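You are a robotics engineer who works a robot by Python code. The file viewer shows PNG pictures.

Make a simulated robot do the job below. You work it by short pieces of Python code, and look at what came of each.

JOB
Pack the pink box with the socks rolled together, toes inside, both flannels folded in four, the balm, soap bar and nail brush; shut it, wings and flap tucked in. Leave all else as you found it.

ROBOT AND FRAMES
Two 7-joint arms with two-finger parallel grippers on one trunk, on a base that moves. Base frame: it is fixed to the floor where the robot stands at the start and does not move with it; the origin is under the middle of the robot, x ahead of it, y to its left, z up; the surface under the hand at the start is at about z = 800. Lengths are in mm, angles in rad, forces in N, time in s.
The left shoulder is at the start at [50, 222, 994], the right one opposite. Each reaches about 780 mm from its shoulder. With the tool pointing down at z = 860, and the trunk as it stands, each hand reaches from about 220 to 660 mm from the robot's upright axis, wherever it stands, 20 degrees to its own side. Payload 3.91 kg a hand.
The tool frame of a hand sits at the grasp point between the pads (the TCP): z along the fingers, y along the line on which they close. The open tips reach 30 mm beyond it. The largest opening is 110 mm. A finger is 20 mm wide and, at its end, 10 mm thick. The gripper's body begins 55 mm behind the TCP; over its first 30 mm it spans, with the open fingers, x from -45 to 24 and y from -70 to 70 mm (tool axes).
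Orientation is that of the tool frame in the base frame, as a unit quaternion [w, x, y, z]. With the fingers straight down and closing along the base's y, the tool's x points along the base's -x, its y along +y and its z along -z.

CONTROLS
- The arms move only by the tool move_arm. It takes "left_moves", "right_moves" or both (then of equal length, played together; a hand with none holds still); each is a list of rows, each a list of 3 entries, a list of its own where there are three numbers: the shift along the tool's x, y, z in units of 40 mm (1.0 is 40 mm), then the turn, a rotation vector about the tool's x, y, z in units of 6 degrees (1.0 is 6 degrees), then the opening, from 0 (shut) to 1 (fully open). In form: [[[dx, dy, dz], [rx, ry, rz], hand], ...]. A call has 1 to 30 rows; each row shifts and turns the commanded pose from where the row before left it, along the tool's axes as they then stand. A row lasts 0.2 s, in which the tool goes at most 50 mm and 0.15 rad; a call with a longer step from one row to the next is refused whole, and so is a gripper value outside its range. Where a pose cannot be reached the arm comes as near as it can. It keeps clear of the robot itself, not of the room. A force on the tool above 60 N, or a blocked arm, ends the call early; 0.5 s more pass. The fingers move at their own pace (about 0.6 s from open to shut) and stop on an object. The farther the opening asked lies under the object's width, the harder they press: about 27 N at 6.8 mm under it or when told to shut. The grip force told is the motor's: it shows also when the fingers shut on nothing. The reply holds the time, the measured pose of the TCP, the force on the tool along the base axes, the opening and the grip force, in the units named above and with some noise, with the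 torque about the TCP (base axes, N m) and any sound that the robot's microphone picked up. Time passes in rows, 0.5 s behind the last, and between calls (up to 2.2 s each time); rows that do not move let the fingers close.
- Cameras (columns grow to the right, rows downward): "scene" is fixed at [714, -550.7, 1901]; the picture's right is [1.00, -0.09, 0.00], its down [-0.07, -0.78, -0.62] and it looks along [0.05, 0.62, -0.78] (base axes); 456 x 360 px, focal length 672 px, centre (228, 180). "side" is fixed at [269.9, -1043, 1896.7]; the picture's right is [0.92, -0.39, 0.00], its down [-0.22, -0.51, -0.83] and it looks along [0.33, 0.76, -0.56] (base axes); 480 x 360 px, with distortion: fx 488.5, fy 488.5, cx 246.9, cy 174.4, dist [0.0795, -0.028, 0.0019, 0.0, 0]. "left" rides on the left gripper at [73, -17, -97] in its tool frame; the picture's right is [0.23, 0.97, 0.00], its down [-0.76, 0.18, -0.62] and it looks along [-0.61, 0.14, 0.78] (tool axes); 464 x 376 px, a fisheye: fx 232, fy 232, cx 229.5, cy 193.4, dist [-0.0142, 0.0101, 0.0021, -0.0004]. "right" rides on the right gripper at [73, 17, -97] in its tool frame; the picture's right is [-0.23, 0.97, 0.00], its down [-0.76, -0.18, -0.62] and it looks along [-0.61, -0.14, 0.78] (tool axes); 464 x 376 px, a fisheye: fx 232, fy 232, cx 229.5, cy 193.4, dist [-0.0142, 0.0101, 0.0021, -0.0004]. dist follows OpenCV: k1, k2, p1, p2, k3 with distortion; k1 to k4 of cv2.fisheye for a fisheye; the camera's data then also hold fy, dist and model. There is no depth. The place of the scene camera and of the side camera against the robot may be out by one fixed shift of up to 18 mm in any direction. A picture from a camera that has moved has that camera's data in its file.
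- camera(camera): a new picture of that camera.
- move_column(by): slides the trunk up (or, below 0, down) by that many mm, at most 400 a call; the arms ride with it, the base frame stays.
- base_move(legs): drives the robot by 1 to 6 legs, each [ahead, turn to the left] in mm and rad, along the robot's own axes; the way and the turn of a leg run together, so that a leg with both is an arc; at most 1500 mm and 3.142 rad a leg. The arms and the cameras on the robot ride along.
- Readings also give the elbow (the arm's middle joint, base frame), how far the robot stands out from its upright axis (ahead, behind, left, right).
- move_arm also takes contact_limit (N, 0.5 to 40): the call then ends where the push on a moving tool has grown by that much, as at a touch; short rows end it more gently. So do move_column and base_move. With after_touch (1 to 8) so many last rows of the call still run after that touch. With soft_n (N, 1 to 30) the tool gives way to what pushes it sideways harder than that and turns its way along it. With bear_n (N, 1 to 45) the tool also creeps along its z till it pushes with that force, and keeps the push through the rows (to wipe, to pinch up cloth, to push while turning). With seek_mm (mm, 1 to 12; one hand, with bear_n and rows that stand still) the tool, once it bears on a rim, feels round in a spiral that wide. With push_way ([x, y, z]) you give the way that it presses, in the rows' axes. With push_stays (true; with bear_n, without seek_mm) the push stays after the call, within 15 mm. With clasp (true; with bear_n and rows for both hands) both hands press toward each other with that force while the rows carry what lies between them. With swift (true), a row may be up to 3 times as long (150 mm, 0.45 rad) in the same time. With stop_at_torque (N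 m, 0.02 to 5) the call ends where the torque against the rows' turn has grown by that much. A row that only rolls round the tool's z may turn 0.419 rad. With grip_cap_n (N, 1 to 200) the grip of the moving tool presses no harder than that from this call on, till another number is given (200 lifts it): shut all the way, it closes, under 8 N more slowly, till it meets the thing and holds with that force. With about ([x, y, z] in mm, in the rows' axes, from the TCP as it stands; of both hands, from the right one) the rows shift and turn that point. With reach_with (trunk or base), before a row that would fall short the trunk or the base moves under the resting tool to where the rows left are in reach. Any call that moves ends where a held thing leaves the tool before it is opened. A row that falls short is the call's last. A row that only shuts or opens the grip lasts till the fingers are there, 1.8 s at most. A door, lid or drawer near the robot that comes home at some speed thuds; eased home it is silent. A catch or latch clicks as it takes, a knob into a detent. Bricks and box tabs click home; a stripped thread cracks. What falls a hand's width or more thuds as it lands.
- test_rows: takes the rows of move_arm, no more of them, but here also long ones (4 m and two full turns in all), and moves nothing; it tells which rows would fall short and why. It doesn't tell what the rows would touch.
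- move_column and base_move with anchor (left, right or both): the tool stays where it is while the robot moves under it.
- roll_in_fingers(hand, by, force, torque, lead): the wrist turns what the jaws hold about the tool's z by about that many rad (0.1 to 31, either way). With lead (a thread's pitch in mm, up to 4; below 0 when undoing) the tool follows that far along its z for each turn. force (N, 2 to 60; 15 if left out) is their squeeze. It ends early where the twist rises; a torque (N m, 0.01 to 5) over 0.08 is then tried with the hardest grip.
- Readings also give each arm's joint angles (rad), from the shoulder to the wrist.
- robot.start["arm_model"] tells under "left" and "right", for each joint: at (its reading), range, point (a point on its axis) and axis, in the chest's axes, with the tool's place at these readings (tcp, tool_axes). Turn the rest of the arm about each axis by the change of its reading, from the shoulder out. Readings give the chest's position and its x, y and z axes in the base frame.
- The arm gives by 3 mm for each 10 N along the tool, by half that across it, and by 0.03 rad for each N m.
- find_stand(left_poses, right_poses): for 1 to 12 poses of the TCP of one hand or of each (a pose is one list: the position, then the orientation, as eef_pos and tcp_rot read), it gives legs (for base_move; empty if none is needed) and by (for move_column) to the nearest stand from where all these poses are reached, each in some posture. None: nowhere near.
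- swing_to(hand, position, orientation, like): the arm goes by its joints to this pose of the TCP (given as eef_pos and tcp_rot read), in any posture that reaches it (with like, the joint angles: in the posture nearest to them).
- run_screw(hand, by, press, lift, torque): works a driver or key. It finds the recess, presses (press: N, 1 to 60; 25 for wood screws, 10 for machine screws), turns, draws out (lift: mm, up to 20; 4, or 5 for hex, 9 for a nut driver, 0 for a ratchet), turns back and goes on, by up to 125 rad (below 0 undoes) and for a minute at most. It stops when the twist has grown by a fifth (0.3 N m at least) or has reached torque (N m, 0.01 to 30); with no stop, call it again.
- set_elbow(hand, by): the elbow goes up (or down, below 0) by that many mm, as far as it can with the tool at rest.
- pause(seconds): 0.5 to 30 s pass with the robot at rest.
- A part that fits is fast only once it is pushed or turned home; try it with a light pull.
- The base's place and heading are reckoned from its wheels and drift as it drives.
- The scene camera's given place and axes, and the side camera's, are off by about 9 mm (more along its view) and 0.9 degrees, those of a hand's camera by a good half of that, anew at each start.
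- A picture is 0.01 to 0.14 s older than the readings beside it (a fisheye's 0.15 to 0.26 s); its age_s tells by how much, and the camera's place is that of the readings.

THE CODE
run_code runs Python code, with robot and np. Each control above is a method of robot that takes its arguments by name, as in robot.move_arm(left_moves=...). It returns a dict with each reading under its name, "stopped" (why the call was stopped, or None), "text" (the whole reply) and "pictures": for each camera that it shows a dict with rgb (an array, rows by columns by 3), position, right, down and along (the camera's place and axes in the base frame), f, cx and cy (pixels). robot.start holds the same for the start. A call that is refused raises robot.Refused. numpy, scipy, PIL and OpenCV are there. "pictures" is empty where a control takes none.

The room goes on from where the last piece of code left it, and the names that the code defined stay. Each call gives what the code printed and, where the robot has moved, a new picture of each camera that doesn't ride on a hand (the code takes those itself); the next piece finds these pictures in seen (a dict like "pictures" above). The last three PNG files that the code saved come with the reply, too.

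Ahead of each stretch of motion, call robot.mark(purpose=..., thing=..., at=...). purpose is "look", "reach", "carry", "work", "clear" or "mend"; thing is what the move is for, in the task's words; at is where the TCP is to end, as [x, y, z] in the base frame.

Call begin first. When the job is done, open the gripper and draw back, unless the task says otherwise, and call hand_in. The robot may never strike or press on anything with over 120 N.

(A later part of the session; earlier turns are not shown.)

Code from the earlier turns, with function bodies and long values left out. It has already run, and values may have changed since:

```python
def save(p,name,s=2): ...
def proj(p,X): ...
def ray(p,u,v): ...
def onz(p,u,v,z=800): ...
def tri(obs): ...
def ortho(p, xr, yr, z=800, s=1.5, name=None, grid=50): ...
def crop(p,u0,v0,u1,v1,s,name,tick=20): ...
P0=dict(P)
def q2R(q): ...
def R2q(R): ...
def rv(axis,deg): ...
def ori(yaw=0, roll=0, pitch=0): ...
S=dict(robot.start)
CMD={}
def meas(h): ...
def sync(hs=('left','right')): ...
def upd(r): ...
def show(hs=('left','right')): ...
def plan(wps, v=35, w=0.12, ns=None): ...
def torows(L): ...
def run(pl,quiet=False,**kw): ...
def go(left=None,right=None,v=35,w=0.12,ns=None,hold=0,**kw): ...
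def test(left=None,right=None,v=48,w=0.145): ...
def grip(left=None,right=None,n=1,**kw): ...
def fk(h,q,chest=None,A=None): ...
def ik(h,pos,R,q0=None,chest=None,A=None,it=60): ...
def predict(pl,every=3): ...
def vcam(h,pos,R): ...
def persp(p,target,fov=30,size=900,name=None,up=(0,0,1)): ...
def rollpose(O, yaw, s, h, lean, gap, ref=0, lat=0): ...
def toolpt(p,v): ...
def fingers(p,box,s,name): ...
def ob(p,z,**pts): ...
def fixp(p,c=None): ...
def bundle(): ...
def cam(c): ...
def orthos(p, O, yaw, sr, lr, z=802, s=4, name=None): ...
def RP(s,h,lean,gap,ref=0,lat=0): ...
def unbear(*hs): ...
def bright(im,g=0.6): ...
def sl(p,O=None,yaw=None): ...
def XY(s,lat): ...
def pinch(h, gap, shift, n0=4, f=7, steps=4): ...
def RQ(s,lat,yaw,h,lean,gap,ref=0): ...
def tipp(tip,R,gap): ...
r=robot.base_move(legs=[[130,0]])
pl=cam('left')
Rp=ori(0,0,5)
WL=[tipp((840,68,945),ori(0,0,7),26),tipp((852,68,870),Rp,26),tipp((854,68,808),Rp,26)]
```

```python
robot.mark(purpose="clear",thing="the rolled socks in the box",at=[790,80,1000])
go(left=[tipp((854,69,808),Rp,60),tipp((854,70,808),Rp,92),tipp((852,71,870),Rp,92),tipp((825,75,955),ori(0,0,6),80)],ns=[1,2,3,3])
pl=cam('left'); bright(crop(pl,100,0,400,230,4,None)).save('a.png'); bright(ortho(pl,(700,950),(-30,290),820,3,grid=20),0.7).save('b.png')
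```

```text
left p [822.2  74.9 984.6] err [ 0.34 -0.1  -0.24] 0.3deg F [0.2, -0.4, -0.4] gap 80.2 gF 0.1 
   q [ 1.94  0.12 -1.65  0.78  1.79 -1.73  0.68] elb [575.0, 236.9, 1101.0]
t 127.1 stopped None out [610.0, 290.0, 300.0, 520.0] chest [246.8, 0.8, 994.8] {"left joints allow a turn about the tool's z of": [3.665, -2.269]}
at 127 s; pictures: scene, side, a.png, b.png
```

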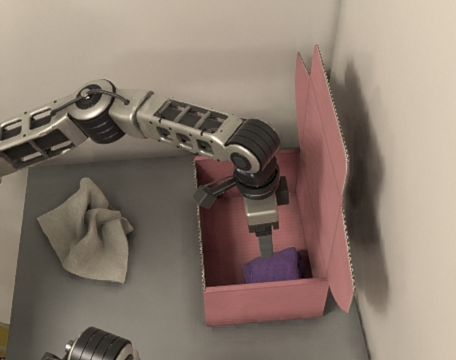

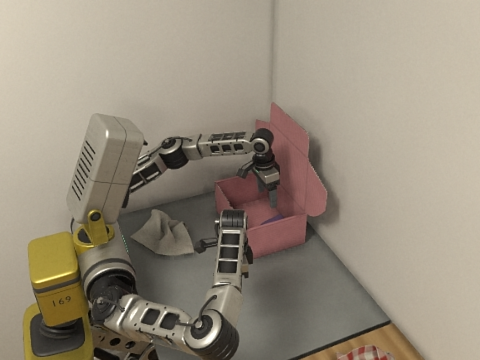

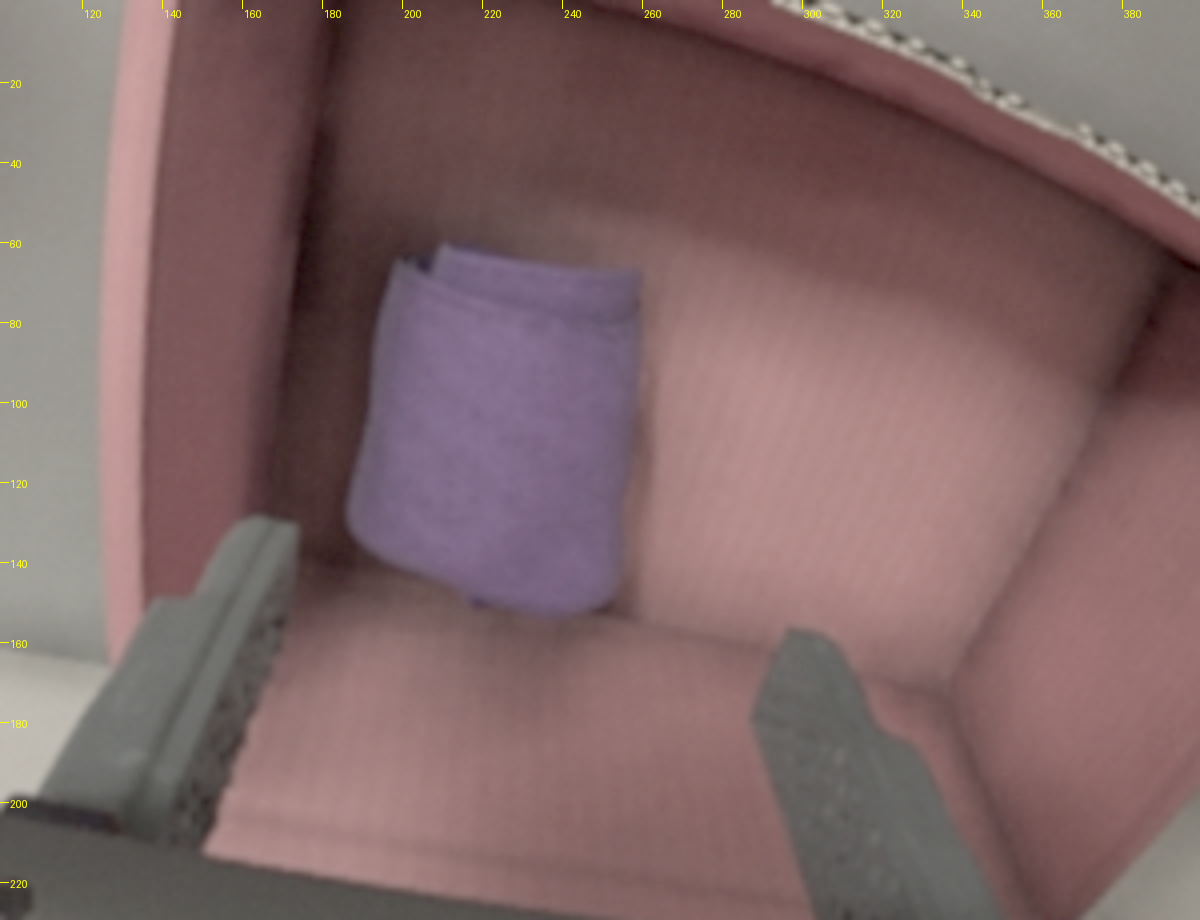

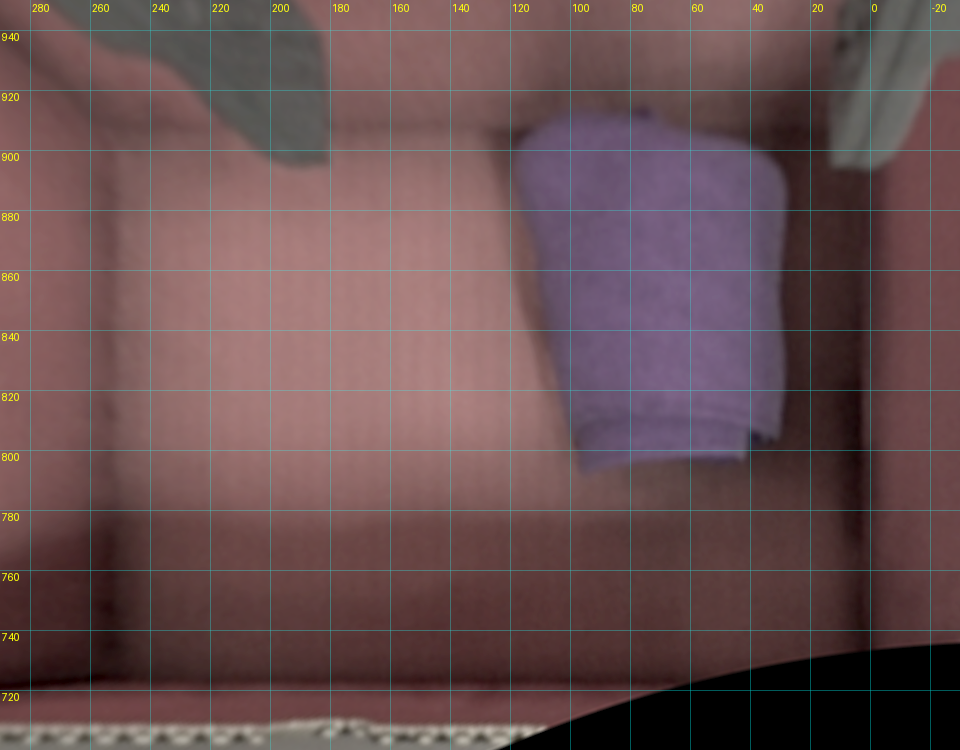

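```python
sync()
robot.mark(purpose="reach",thing="a corner of the beige flannel",at=[553,105,832])
WR=[tipp((575,-40,905),ori(-14),40),tipp((556,100,865),ori(-14),36)]
predict(plan({'right':WR}),4); test(right=WR)
```

```text
right 0 q [ 2.15  0.98 -1.69  2.06 -1.11  1.75 -1.87] e 0.000 elb [ 450. -457. 1094.] wr [ 594. -214. 1151.]
right 4 q [ 2.12  0.58 -1.68  2.03 -1.07  1.55 -1.5 ] e 0.000 elb [ 518. -368. 1129.] wr [ 580.  -86. 1134.]
right 8 q [ 2.08  0.15 -1.68  1.83 -1.09  1.43 -1.29] e 0.000 elb [ 557. -248. 1137.] wr [ 565.   38. 1105.]
right 10 q [ 2.05 -0.06 -1.69  1.67 -1.11  1.39 -1.25] e 0.000 elb [ 561. -186. 1128.] wr [ 556.  100. 1085.]
7 rows: every row is in reach
at 127 s; pictures: scene, side
```

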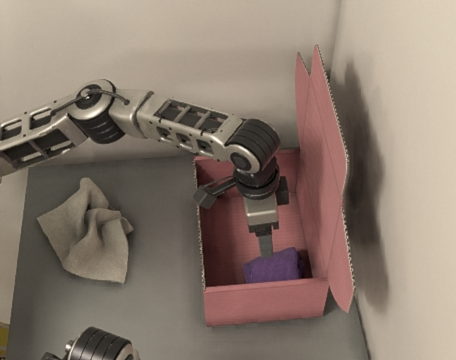

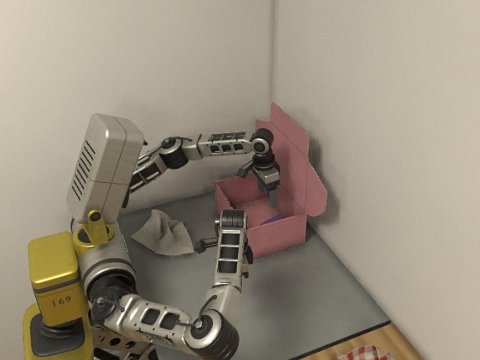

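```python
WR=[tipp((575,-40,905),ori(-14),40),tipp((556,96,855),ori(-14),36)]
go(right=WR,v=35)
pr=cam('right'); save(pr,'a.png'); ortho(pr,(380,640),(30,370),804,3.2,'b.png',20)
```

```text
right p [555.6  96.6 885.6] err [-0.4  0.6  0.6] 0.4deg F [0.2, -1.2, -0.6] gap 37.6 gF 0.2 
   q [ 2.02 -0.05 -1.7   1.69 -1.13  1.38 -1.24] elb [564.0, -188.0, 1122.0]
t 129.5 stopped None out [620.0, 290.0, 300.0, 290.0] chest [246.5, 0.7, 995.0] {"right joints allow a turn about the tool's z of": [4.189, -1.745]}
at 129 s; pictures: scene, side, a.png, b.png
```

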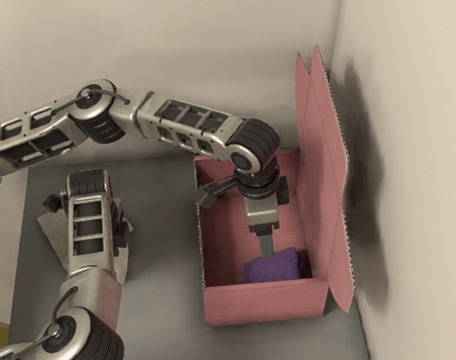

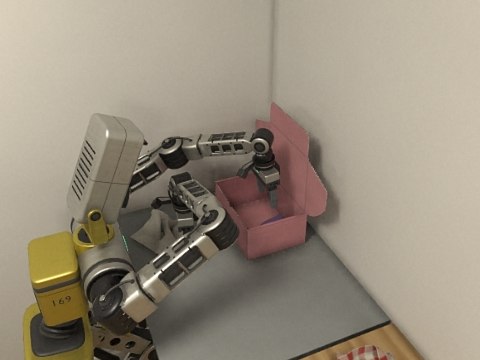

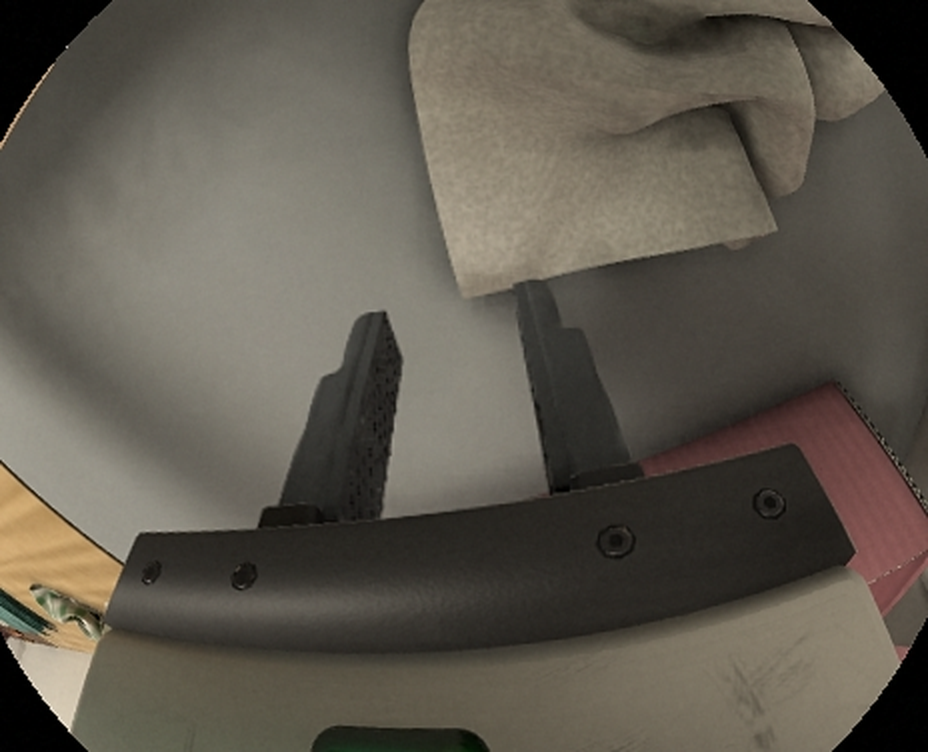

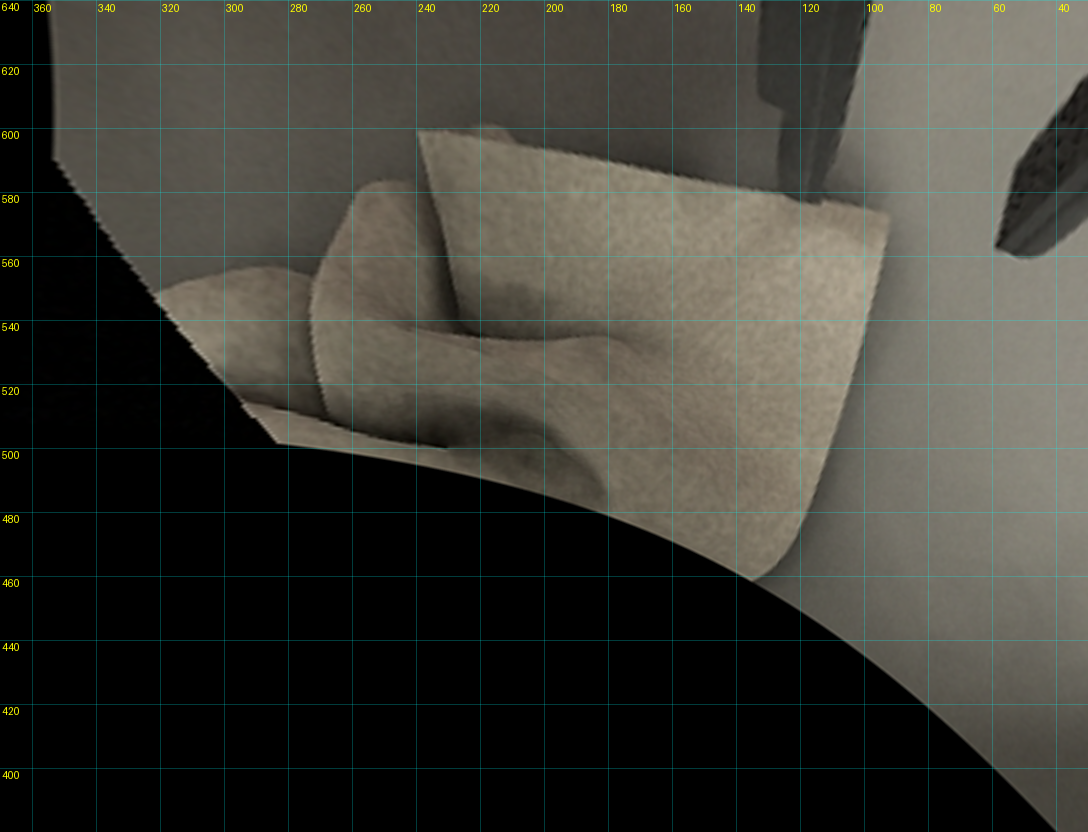

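```python
sync(['right'])
c=(553.7,97.2)
go(right=[rollpose(c,-15,-4,4,-3,32,-1)],v=18)
pinch('right',32,12)
pr=cam('right'); crop(pr,110,20,370,220,4,'a.png')
```

```text
right p [556.1 106.8 835. ] err [-0.29 -0.45  0.2 ] 0.3deg F [-0.3, 0.7, 0.8] gap 31.6 gF 0.1 
   q [ 1.96 -0.07 -1.8   1.73 -1.24  1.22 -1.16] elb [572.0, -181.0, 1102.0]
t 130.8 stopped None out [620.0, 290.0, 300.0, 290.0] chest [246.6, 0.8, 995.2] {"right joints allow a turn about the tool's z of": [4.014, -1.745]}
right p [559.7 118.2 833.1] err [0. 0. 0.] 0.0deg F [-1.7, -1.5, 7.3] gap 4.8 gF 18.4 
   q [ 1.94 -0.11 -1.79  1.68 -1.24  1.23 -1.18] elb [572.0, -171.0, 1097.0]
t 133.1 stopped None out [610.0, 290.0, 300.0, 290.0] chest [246.3, 0.6, 995.2] {'left_mean force': [-1.53, 0.77, 1.92], 'right_mean force': [-1.8, -1.21, 7.27], "right joints allow a turn about the tool's z of": [3.665, -1.745]}
at 133 s; pictures: scene, side, a.png
```

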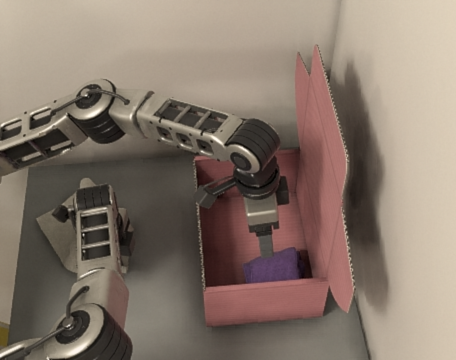

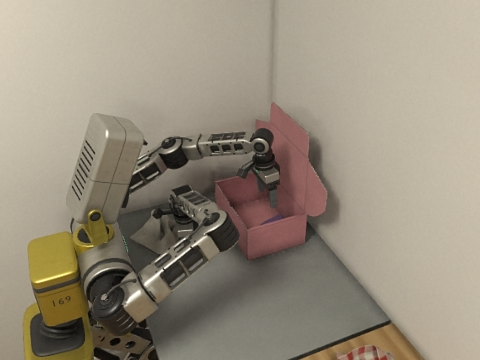

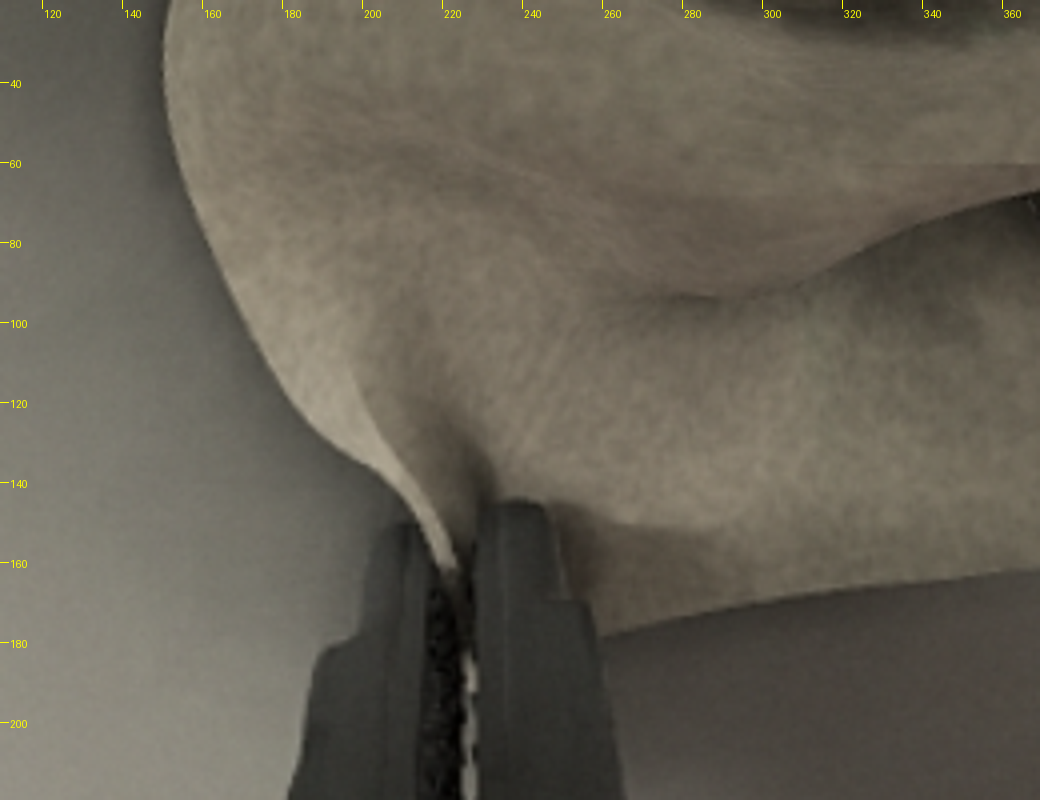

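```python
robot.mark(purpose="carry",thing="the beige flannel, to the free part of the table",at=[580,-270,850])
WR=[tipp((562,95,818),ori(-15),0),tipp((572,-80,822),ori(-28),0),tipp((585,-265,822),ori(-45),0)]
go(right=WR,v=[15,32,32])
ps=cam('side'); ortho(ps,(380,800),(-380,300),804,1.8,'a.png'); pr=cam('right'); save(pr,'b.png'); ortho(cam('scene'),(380,800),(-180,300),804,2,'c.png')
```

```text
right p [ 583.9 -264.7  855.2] err [-1.1  0.3  3.2] 0.4deg F [0.6, 0.7, -0.5] gap 4.4 gF 17.8 
   q [ 2.18  1.18 -2.07  2.23 -1.36  1.5  -1.38] elb [406.0, -491.0, 1062.0]
t 136.4 stopped None out [620.0, 290.0, 300.0, 560.0] chest [246.7, 1.0, 996.1] {"right joints allow a turn about the tool's z of": [4.363, -1.571]}
at 136 s; pictures: scene, side, a.png, b.png, c.png
```

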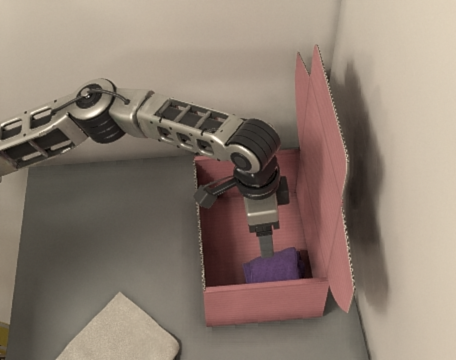

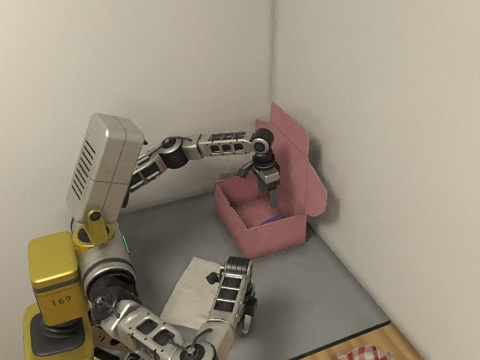

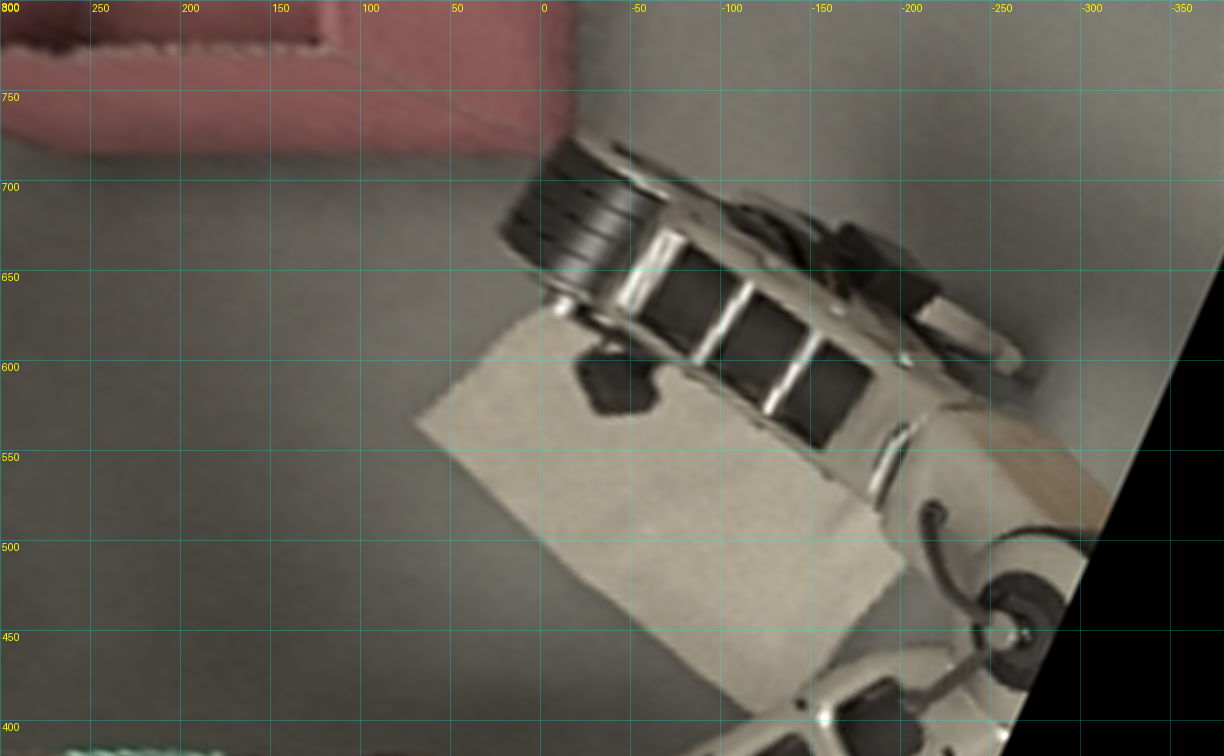

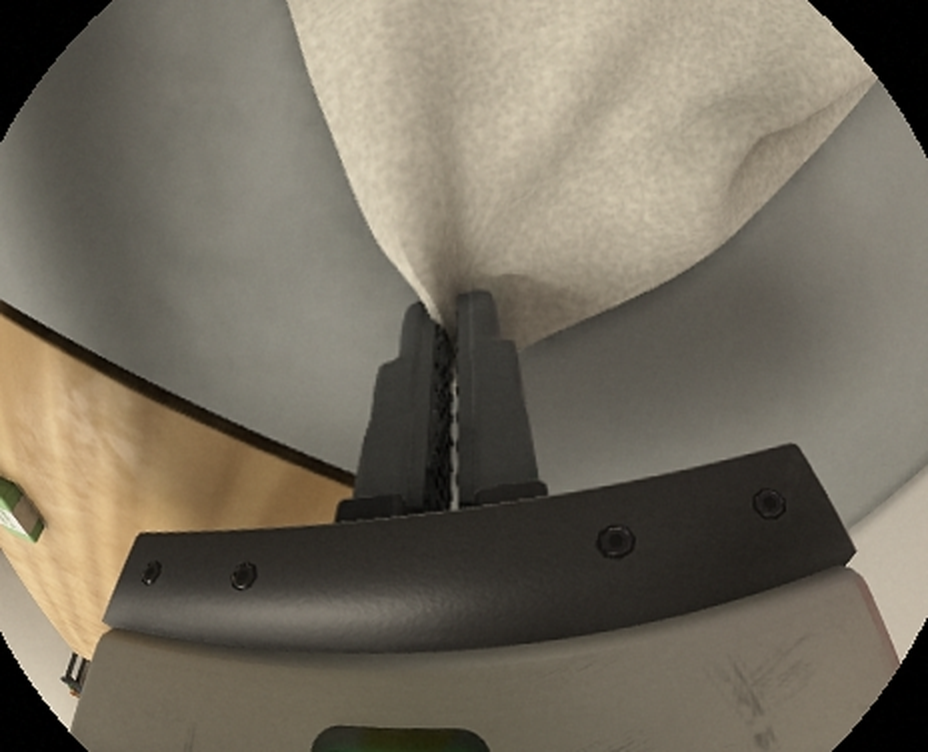

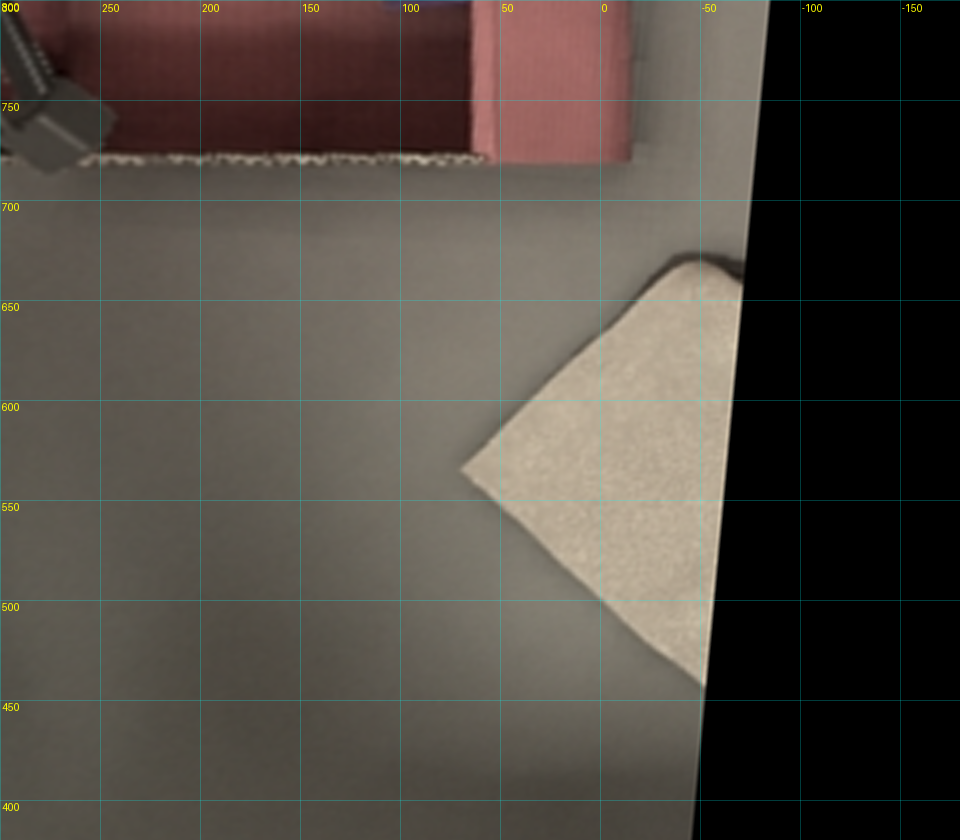

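```python
sync()
F2=np.array([400,-125.]); a=np.array([0.775,-0.63]); c=F2+20*a
wp=rollpose(c,-39,-4,4,-3,32,-1)
WL=[tipp((680,40,960),ori(-10),32),tipp((480,-80,900),ori(-35),32),wp]
test(left=WL)
for ch in (995,1100,1170,1235):
    q=None
    for p,R,o in plan({'left':WL})['left']: q,e,pts=ik('left',p,R,q,chest=[246.7,1,ch])
    print(ch,q,round(e,3),pts[3].round(),pts[5].round())
print(robot.find_stand(left_poses=[list(wp[0])+R2q(wp[1])],right_poses=[list(CMD['right'][0])+R2q(CMD['right'][1])]))
```

```text
12 rows: left hand would fall short: row 11, 12 (row 11: the arm would meet the robot's body; short by 19.0 mm and 0.017 rad; the last pose is in reach with the trunk moved by 50.0 mm; with reach_with the robot looks for a place from which the rows are in reach)
995 [ 1.95 -0.33 -1.63  1.87  1.87 -1.35  1.47] 0.0 [ 553.  107. 1096.] [ 416. -137. 1025.]
1100 [ 1.64 -0.38 -1.85  1.84  1.55 -1.31  1.54] 0.003 [ 566.   94. 1113.] [ 417. -137. 1025.]
1170 [ 1.4  -0.38 -1.98  1.75  1.34 -1.31  1.52] 0.001 [ 561.   95. 1117.] [ 416. -137. 1024.]
1235 [ 1.22 -0.38 -2.11  1.61  1.2  -1.26  1.48] 0.001 [ 547.   96. 1134.] [ 416. -137. 1024.]
{'stopped': None, 'text': 'legs: [[-75.0, 0.0]]\nby: 0.0', 'legs': [[-75.0, 0.0]], 'by': 0.0, 'pictures': {}}
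at 136 s; pictures: scene, side
```

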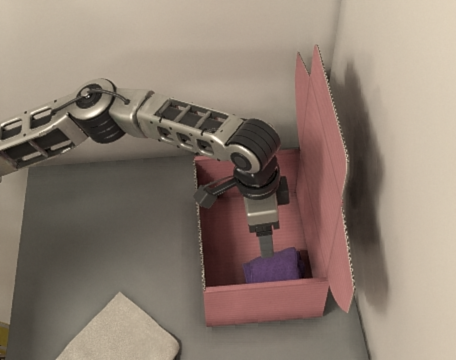

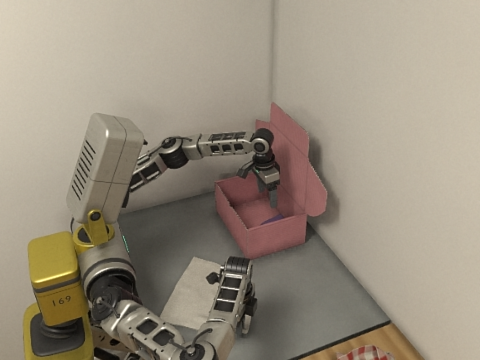

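```python
def simpath(wps,chest,q0=None,verbose=False):
    pl=plan(wps,48,0.145); out={}
    for h,L in pl.items():
        q=np.array(S[h+'_joint angles']) if q0 is None else q0[h]; worst=0; Q=[];E=[]
        for p,R,o in L:
            q,e,pts=ik(h,p,R,q,chest=chest,it=200); Q.append(q);E.append(pts[3]); worst=max(worst,e)
        Q=np.array(Q);E=np.array(E)
        print(' ',h,'worst %.3f'%worst,'qmin',Q.min(0),'qmax',Q.max(0),'elb y',E[:,1].min().round(),E[:,1].max().round(),'z',E[:,2].min().round()); out[h]=q
    return out
def flat(x,y,h,lean=0,gap=0,yaw=-90): return rollpose((x,y),yaw,0,h,lean,gap)
for base,ch,x0,yl in ((247,1165,495,-105),(247,1100,495,-105),(150,1165,440,-55),(170,1140,450,-60)):
    print(base,ch)
    WLp=WL+[flat(x0,yl,150,0,0,-70),flat(x0,yl,280),flat(x0+120,yl,150),flat(x0+245,yl,15,-10),flat(x0+125,yl,110,-10),flat(x0+15,yl,10,-10)]
    yr=yl-215; c0=CMD['right']+(0,)
    WRp=[c0]*3+[flat(x0+60,yr,150,0,0,-70),flat(x0,yr,280),flat(x0+120,yr,150),flat(x0+245,yr,15,-10),flat(x0+125,yr,110,-10),flat(x0+15,yr,10,-10)]
    sv=CMD['left']; CMD['left']=(sv[0]+[base-247,0,ch-995],sv[1])
    simpath({'left':WLp,'right':WRp},[base,1,ch]); CMD['left']=sv
```

```text
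247 1165
  left worst 0.001 qmin [ 1.41 -0.38 -1.98  0.79  1.2  -1.72 -0.34] qmax [ 1.94  0.36 -1.36  1.98  1.92 -1.23  1.54] elb y 95.0 309.0 z 1113.0
  right worst 0.000 qmin [ 1.71  0.92 -2.51  1.59 -2.26  0.9  -1.27] qmax [ 2.47  1.6  -1.89  2.42 -1.12  1.94 -0.56] elb y -519.0 -449.0 z 1150.0
247 1100
  left worst 0.001 qmin [ 1.52 -0.38 -1.85  0.79  1.34 -1.79 -0.32] qmax [ 2.    0.36 -1.25  1.99  2.03 -1.3   1.54] elb y 94.0 308.0 z 1081.0
  right worst 0.039 qmin [ 1.95  0.89 -2.55  1.67 -2.05  0.92 -1.32] qmax [ 2.95  1.82 -1.88  2.49 -0.93  1.99 -0.68] elb y -519.0 -445.0 z 1048.0
150 1165
  left worst 0.000 qmin [ 1.42 -0.27 -1.97  0.79  1.18 -1.72 -0.49] qmax [ 1.94  0.2  -1.43  1.93  1.96 -1.2   1.21] elb y 126.0 263.0 z 1115.0
  right worst 0.001 qmin [ 1.66  0.72 -2.44  1.42 -2.22  0.91 -1.5 ] qmax [ 2.44  1.26 -1.97  2.35 -1.1   1.73 -0.25] elb y -499.0 -405.0 z 1174.0
170 1140
  left worst 0.001 qmin [ 1.46 -0.28 -1.92  0.79  1.23 -1.72 -0.43] qmax [ 1.96  0.24 -1.37  1.93  2.   -1.26  1.28] elb y 122.0 275.0 z 1103.0
  right worst 0.001 qmin [ 1.72  0.77 -2.43  1.51 -2.16  0.96 -1.46] qmax [ 2.5   1.32 -1.93  2.43 -1.02  1.81 -0.33] elb y -506.0 -417.0 z 1151.0
at 136 s; pictures: none, as the robot has not moved
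```

```python
robot.mark(purpose="reach",thing="the second corner of the beige flannel",at=[420,-130,832])
r=robot.move_column(by=170,anchor='right'); upd(r); sync(); show()
WL=[tipp((660,20,1010),ori(-12),32),tipp((480,-85,890),ori(-35),32),rollpose(c,-39,-4,45,-3,32,-1)]
test(left=WL+[wp]); predict(plan({'left':WL+[wp]}),5)
```

```text
left p [ 822.    75.3 1153.8] err [0. 0. 0.] 0.0deg F [-0.2, -1.1, -1.3] gap 80.2 gF 0.1 
   q [ 1.94  0.12 -1.65  0.79  1.79 -1.72  0.68] elb [576.0, 239.0, 1271.0]
right p [ 584.  -264.9  854.7] err [0. 0. 0.] 0.0deg F [1.7, -0.1, -0.6] gap 4.4 gF 17.6 
   q [ 1.78  1.08 -2.28  2.15 -1.79  1.08 -1.27] elb [449.0, -477.0, 1185.0]
t 139.3 stopped None out [610.0, 290.0, 300.0, 550.0] chest [246.6, 0.8, 1166.0] {}
14 rows: left hand would fall short: row 13, 14 (row 13: the arm would meet the robot's body; short by 26.0 mm and 0.035 rad; the last pose is in reach with the trunk moved by -100.0 mm; with reach_with the robot looks for a place from which the rows are in reach)
left 0 q [ 1.94  0.12 -1.65  0.79  1.79 -1.72  0.68] e 0.000 elb [ 576.  239. 1271.] wr [ 803.   75. 1343.]
left 5 q [ 1.85  0.33 -1.65  1.58  1.81 -1.57  1.08] e 0.000 elb [ 575.  299. 1243.] wr [ 685.   32. 1250.]
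left 10 q [ 1.74  0.16 -1.72  1.93  1.68 -1.4   1.32] e 0.000 elb [ 591.  250. 1212.] wr [ 560.  -33. 1164.]
left 15 q [ 1.59 -0.33 -1.86  1.86  1.5  -1.32  1.54] e 0.000 elb [ 572.  108. 1165.] wr [ 427. -128. 1082.]
left 17 q [ 1.42 -0.38 -1.98  1.76  1.35 -1.31  1.52] e 0.001 elb [ 562.   95. 1117.] wr [ 416. -137. 1024.]
at 139 s; pictures: scene, side
```

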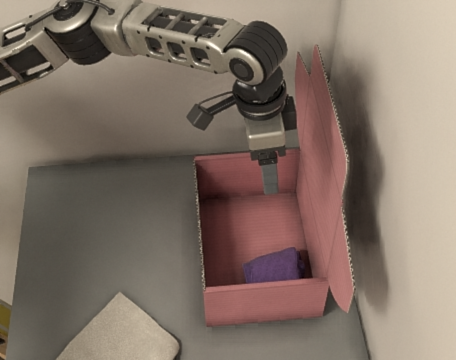

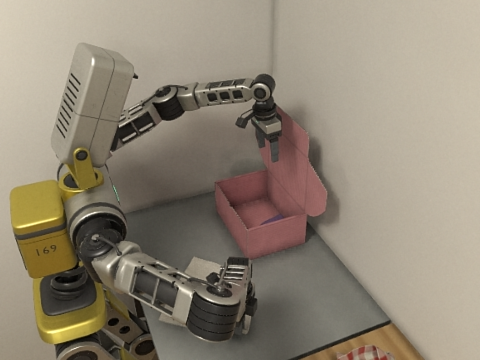

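```python
def tiltpose(wp,pitch):
    p,R,o=wp; tip=p+30*R[:,2]; R2=rv(R[:,1],-pitch)@R
    return (tip+[0,0,10*abs(np.sin(np.radians(pitch)))]-30*R2[:,2],R2,o)
for yaw,lean,pit in ((-39,-3,-12),(-39,-3,12),(-39,0,-20),(-39,5,0),(-60,0,0),(-20,0,0),(-60,0,-15)):
    w_=tiltpose(rollpose(c,yaw,-4,4,lean,32,-1),pit); up=(w_[0]+[10,10,45],w_[1],w_[2])
    print(yaw,lean,pit,(w_[0]-190*w_[1][:,2]).round(),end=' '); test(left=[WL[0],(w_[0]+[70,55,90],w_[1],w_[2]),up,w_])
```

```text
-39 -3 -12 [ 451. -166. 1022.] 13 rows: every row is in reach
-39 -3 12 [ 380. -108. 1022.] 13 rows: left hand would fall short: row 11, 12, 13 (row 11: the arm would meet the robot's body; short by 12.0 mm and 0.0 rad; no clear posture reaches the last pose from here; it does with the base -100.0 mm ahead and 0.0 to the left; it does with the tool turned by [-0.052, 0.524, -0.052] rad about the base axes; with reach_with the robot looks for a place from which the rows are in reach)
-39 0 -20 [ 482. -176. 1014.] 13 rows: every row is in reach
-39 5 0 [ 435. -113. 1022.] 13 rows: left hand would fall short: row 13 (row 13: the arm would meet the robot's body; short by 41.0 mm and 0.0 rad; the last pose is in reach with the trunk moved by -100.0 mm; with reach_with the robot looks for a place from which the rows are in reach)
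-60 0 0 [ 426. -132. 1024.] 14 rows: every row is in reach
-20 0 0 [ 420. -126. 1024.] 13 rows: left hand would fall short: row 12, 13 (row 12: the arm would meet the robot's body; short by 24.0 mm and 0.0 rad; the last pose is in reach with the trunk moved by -100.0 mm; with reach_with the robot looks for a place from which the rows are in reach)
-60 0 -15 [ 454. -181. 1019.] 15 rows: every row is in reach
at 139 s; pictures: scene, side
```

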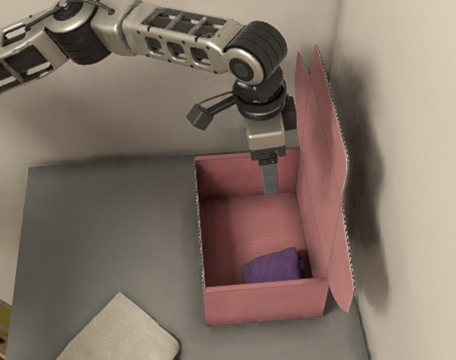

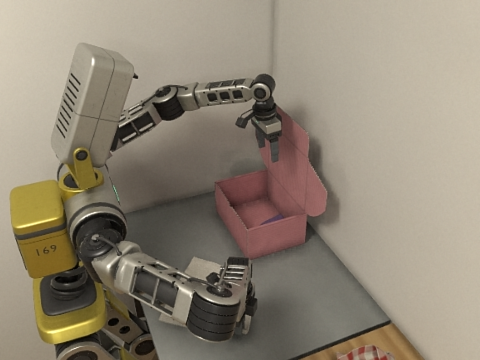

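```python
w_=tiltpose(rollpose(c,-48,-4,4,-3,32,-1),-7)
WL=[tipp((660,20,1010),ori(-15),32),(w_[0]+[65,50,100],w_[1],w_[2]),(w_[0]+[8,8,48],w_[1],w_[2])]
r=test(left=WL+[w_])
if 'every' in r['text']:
    go(left=WL,v=38)
    pl=cam('left'); save(pl,'a.png'); ortho(pl,(350,720),(-330,100),803,2.6,'b.png',20)
```

```text
13 rows: left hand would fall short: row 13 (row 13: the arm would meet the robot's body; short by 31.0 mm and 0.0 rad; the last pose is in reach with the trunk moved by -50.0 mm; with reach_with the robot looks for a place from which the rows are in reach)
at 139 s; pictures: scene, side
```

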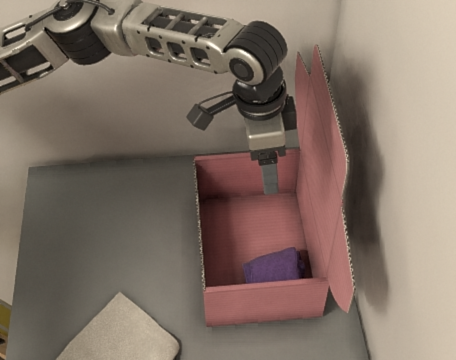

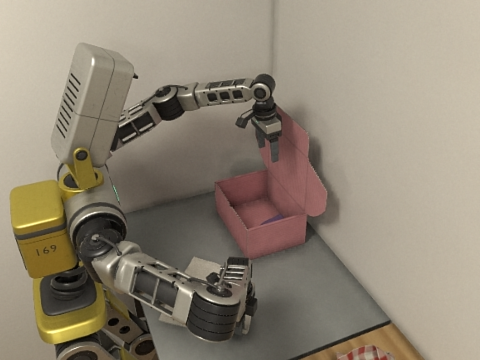

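```python
for yaw,pit in ((-39,-14),(-45,-14),(-55,-12),(-65,-8),(-75,0),(-84,0),(-84,-8)):
    w_=tiltpose(rollpose(c+[-8,-5],yaw,-4,0,-3,32,-1),pit)
    print(yaw,pit,end=' '); test(left=[tipp((660,20,1010),ori(-15),32),(w_[0]+[65,50,100],w_[1],w_[2]),(w_[0]+[8,8,48],w_[1],w_[2]),w_],v=30)
```

```text
-39 -14 20 rows: left hand would fall short: row 20 (row 20: the arm would meet the robot's body; short by 14.0 mm and 0.0 rad; the last pose is in reach with the trunk moved by -50.0 mm; with reach_with the robot looks for a place from which the rows are in reach)
-45 -14 20 rows: every row is in reach
-55 -12 20 rows: left hand would fall short: row 20 (row 20: the arm would meet the robot's body; short by 4.0 mm and 0.0 rad; the last pose is in reach with the trunk moved by -50.0 mm; with reach_with the robot looks for a place from which the rows are in reach)
-65 -8 20 rows: every row is in reach
-75 0 20 rows: every row is in reach
-84 0 20 rows: every row is in reach
-84 -8 20 rows: left hand would fall short: row 20 (row 20: the arm would meet the robot's body; short by 4.0 mm and 0.0 rad; another posture of the arm reaches the last pose; with reach_with the robot looks for a place from which the rows are in reach)
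at 139 s; pictures: scene, side
```

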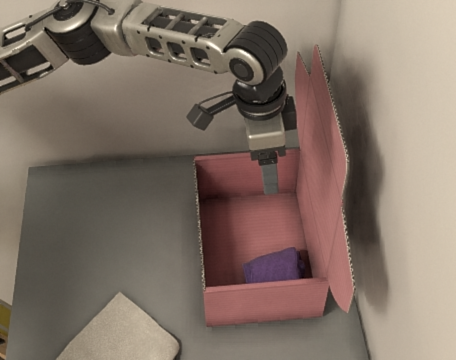

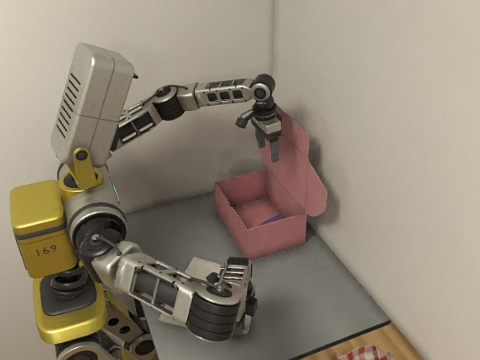

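```python
w_=rollpose(F2+[0,0],-76,0,4,-3,34,-1)
WL=[tipp((660,20,1010),ori(-25),32),(w_[0]+[65,50,100],w_[1],w_[2]),(w_[0]+[10,6,48],w_[1],w_[2])]
r=test(left=WL+[w_],v=30)
if 'every' in r['text']:
    go(left=WL,v=38)
    pl=cam('left'); save(pl,'a.png'); ortho(pl,(350,720),(-330,100),803,2.6,'b.png',20)
```

```text
20 rows: every row is in reach
left p [ 424.6 -114.8  882.7] err [-0.35  0.47 -0.15] 0.3deg F [-0.8, -0.8, 2.0] gap 32.2 gF 0.0 
   q [ 1.55 -0.32 -1.88  1.91  1.42 -1.34  0.93] elb [573.0, 110.0, 1153.0]
t 142.9 stopped None out [390.0, 290.0, 290.0, 550.0] chest [246.6, 0.9, 1164.7] {"left joints allow a turn about the tool's z of": [3.84, -0.175]}
at 143 s; pictures: scene, side, a.png, b.png
```

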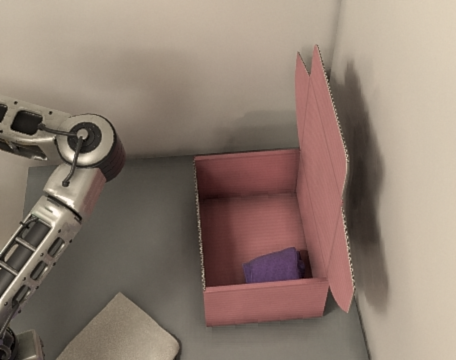

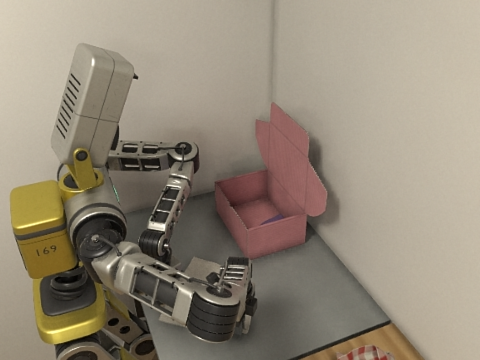

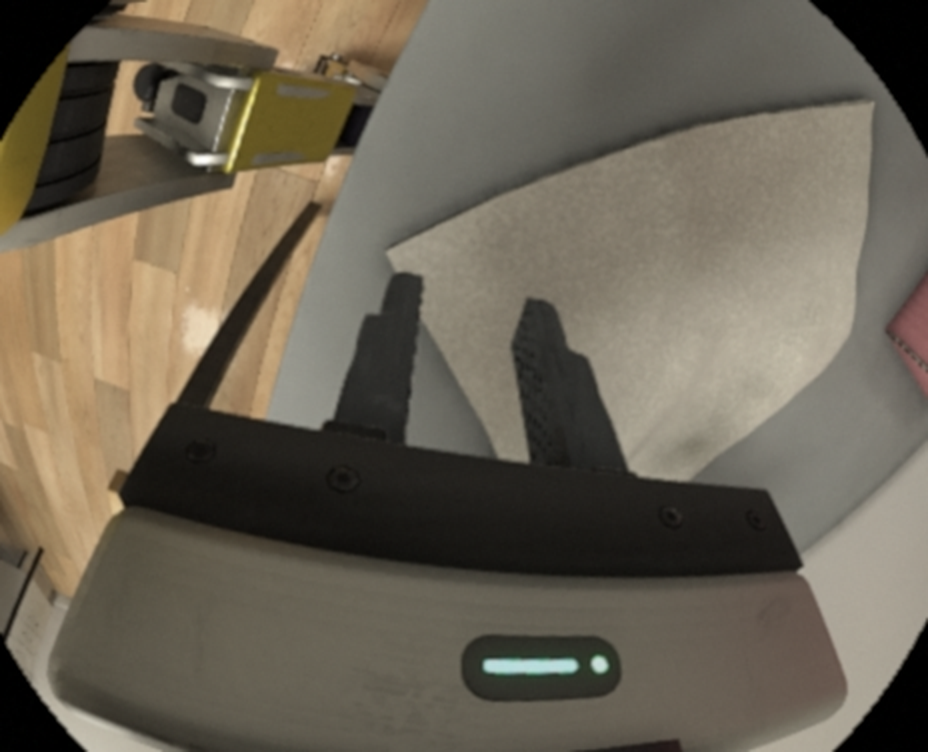

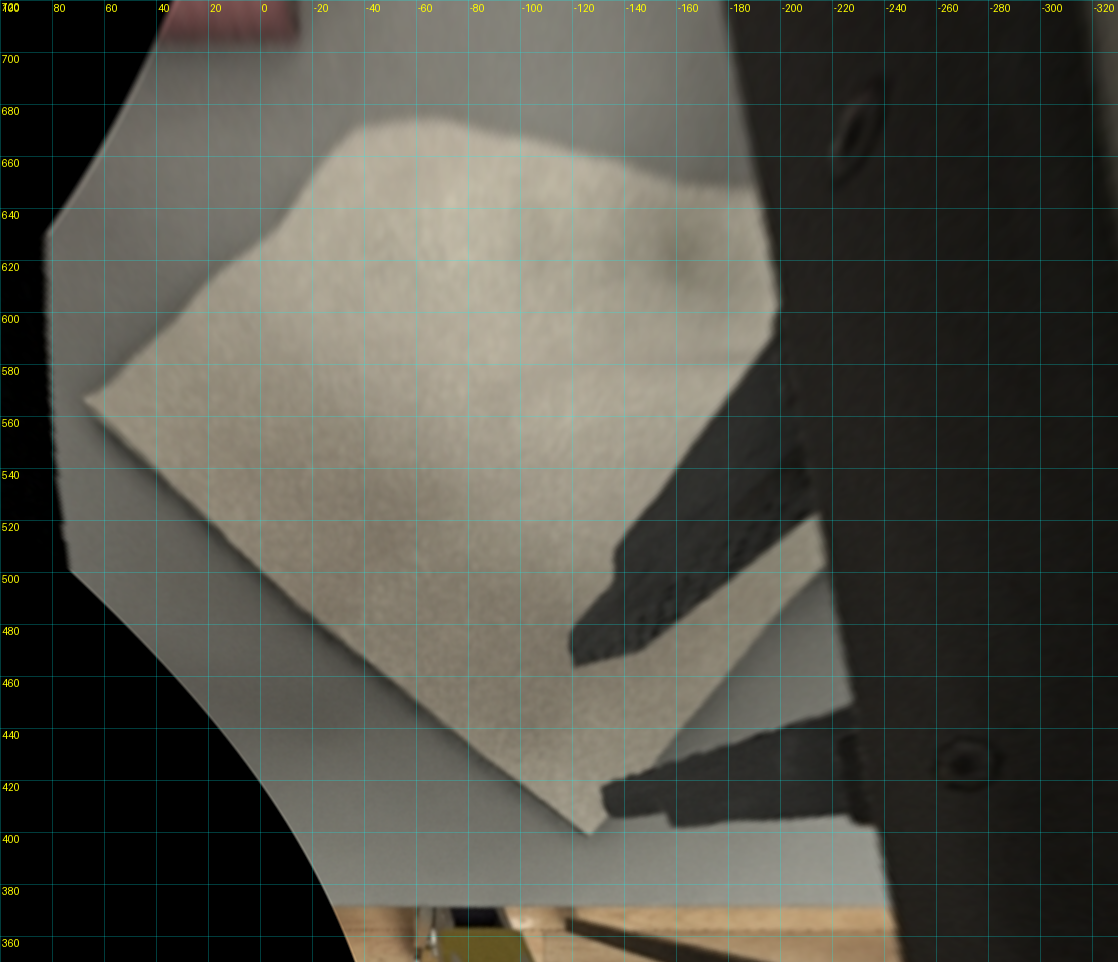

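```python
sync(['left'])
w_=rollpose((399,-127),-78,0,4,-3,36,-1)
r=test(left=[w_])
if 'every' in r['text']:
    go(left=[w_],v=18)
    pinch('left',36,13)
    pl=cam('left'); bright(crop(pl,110,20,370,220,4,None)).save('a.png')
```

```text
2 rows: every row is in reach
left p [ 415.4 -123.4  835.1] err [0.35 0.19 0.2 ] 0.2deg F [-0.5, 0.5, 0.3] gap 35.2 gF 0.1 
   q [ 1.32 -0.33 -1.94  1.82  1.23 -1.4   0.87] elb [562.0, 109.0, 1090.0]
t 143.9 stopped None out [390.0, 290.0, 290.0, 550.0] chest [246.5, 0.9, 1165.3] {"left joints allow a turn about the tool's z of": [3.84, 0.0]}
left p [ 427.1 -121.3  832.6] err [0. 0. 0.] 0.0deg F [-2.5, -0.1, 7.0] gap 4.8 gF 20.4 
   q [ 1.32 -0.3  -1.94  1.81  1.23 -1.38  0.84] elb [566.0, 117.0, 1090.0]
t 146.2 stopped None out [390.0, 290.0, 290.0, 550.0] chest [246.3, 0.9, 1165.3] {'left_mean force': [-2.7, 0.03, 6.62], 'right_mean force': [1.06, -0.12, -0.62], "left joints allow a turn about the tool's z of": [3.84, -0.175]}
at 146 s; pictures: scene, side, a.png
```

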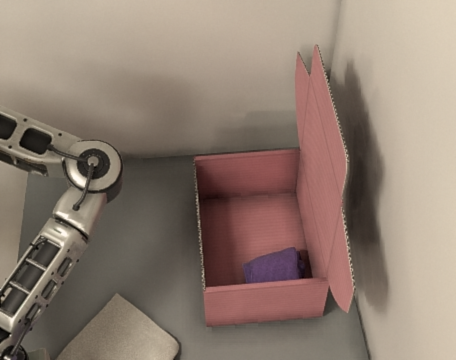

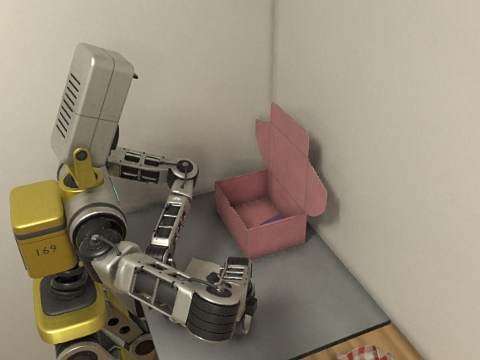

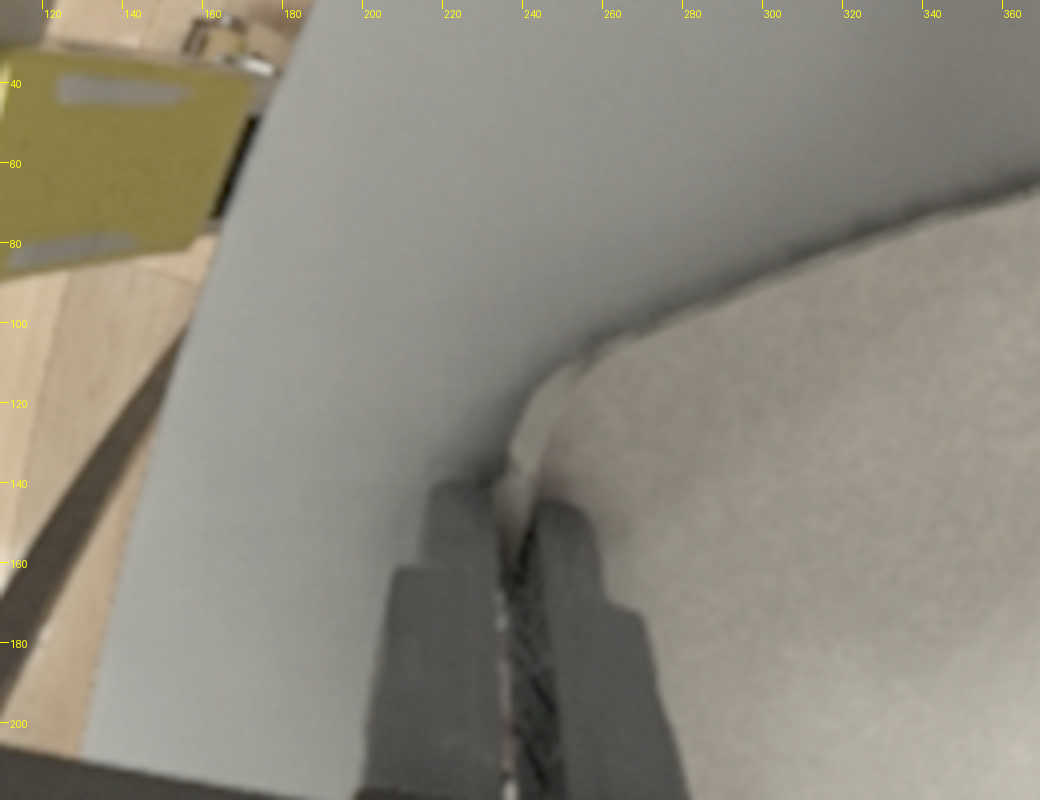

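```python
robot.mark(purpose="work",thing="spread the beige flannel",at=[742,-317,844])
WL=[flat(445,-118,60,0,0,-85),flat(485,-108,170,0,0,-105),flat(505,-106,275,0,0,-115)]
WR=[flat(578,-278,75,0,0,-55),flat(535,-310,170,0,0,-78),flat(505,-315,275,0,0,-90)]
WL2=[flat(518,-106,232,0,0,-115),flat(635,-106,122,6,0,-115),flat(742,-106,16,10,0,-115)]
WR2=[flat(518,-315,232,0,0,-90),flat(635,-315,122,6,0,-90),flat(742,-315,16,10,0,-90)]
r=test(left=WL+WL2,right=WR+WR2,v=30)
pp=plan({'left':WL,'right':WR},25); print([round(np.linalg.norm((a[0]+30*a[1][:,2])-(b[0]+30*b[1][:,2]))) for a,b in zip(pp['left'],pp['right'])])
```

```text
22 rows: left hand would fall short: row 22 (row 22: joint 2 at its end (1 is at the shoulder); short by 30.0 mm and 0.017 rad; no clear posture reaches the last pose from here; it does with the base 100.0 mm ahead and 0.0 to the left; it does with the tool turned by [-0.227, -0.471, 0.0] rad about the base axes; with reach_with the robot looks for a place from which the rows are in reach)
[213, 212, 210, 208, 206, 206, 207, 208, 208, 208, 208, 209, 209]
at 146 s; pictures: scene, side
```

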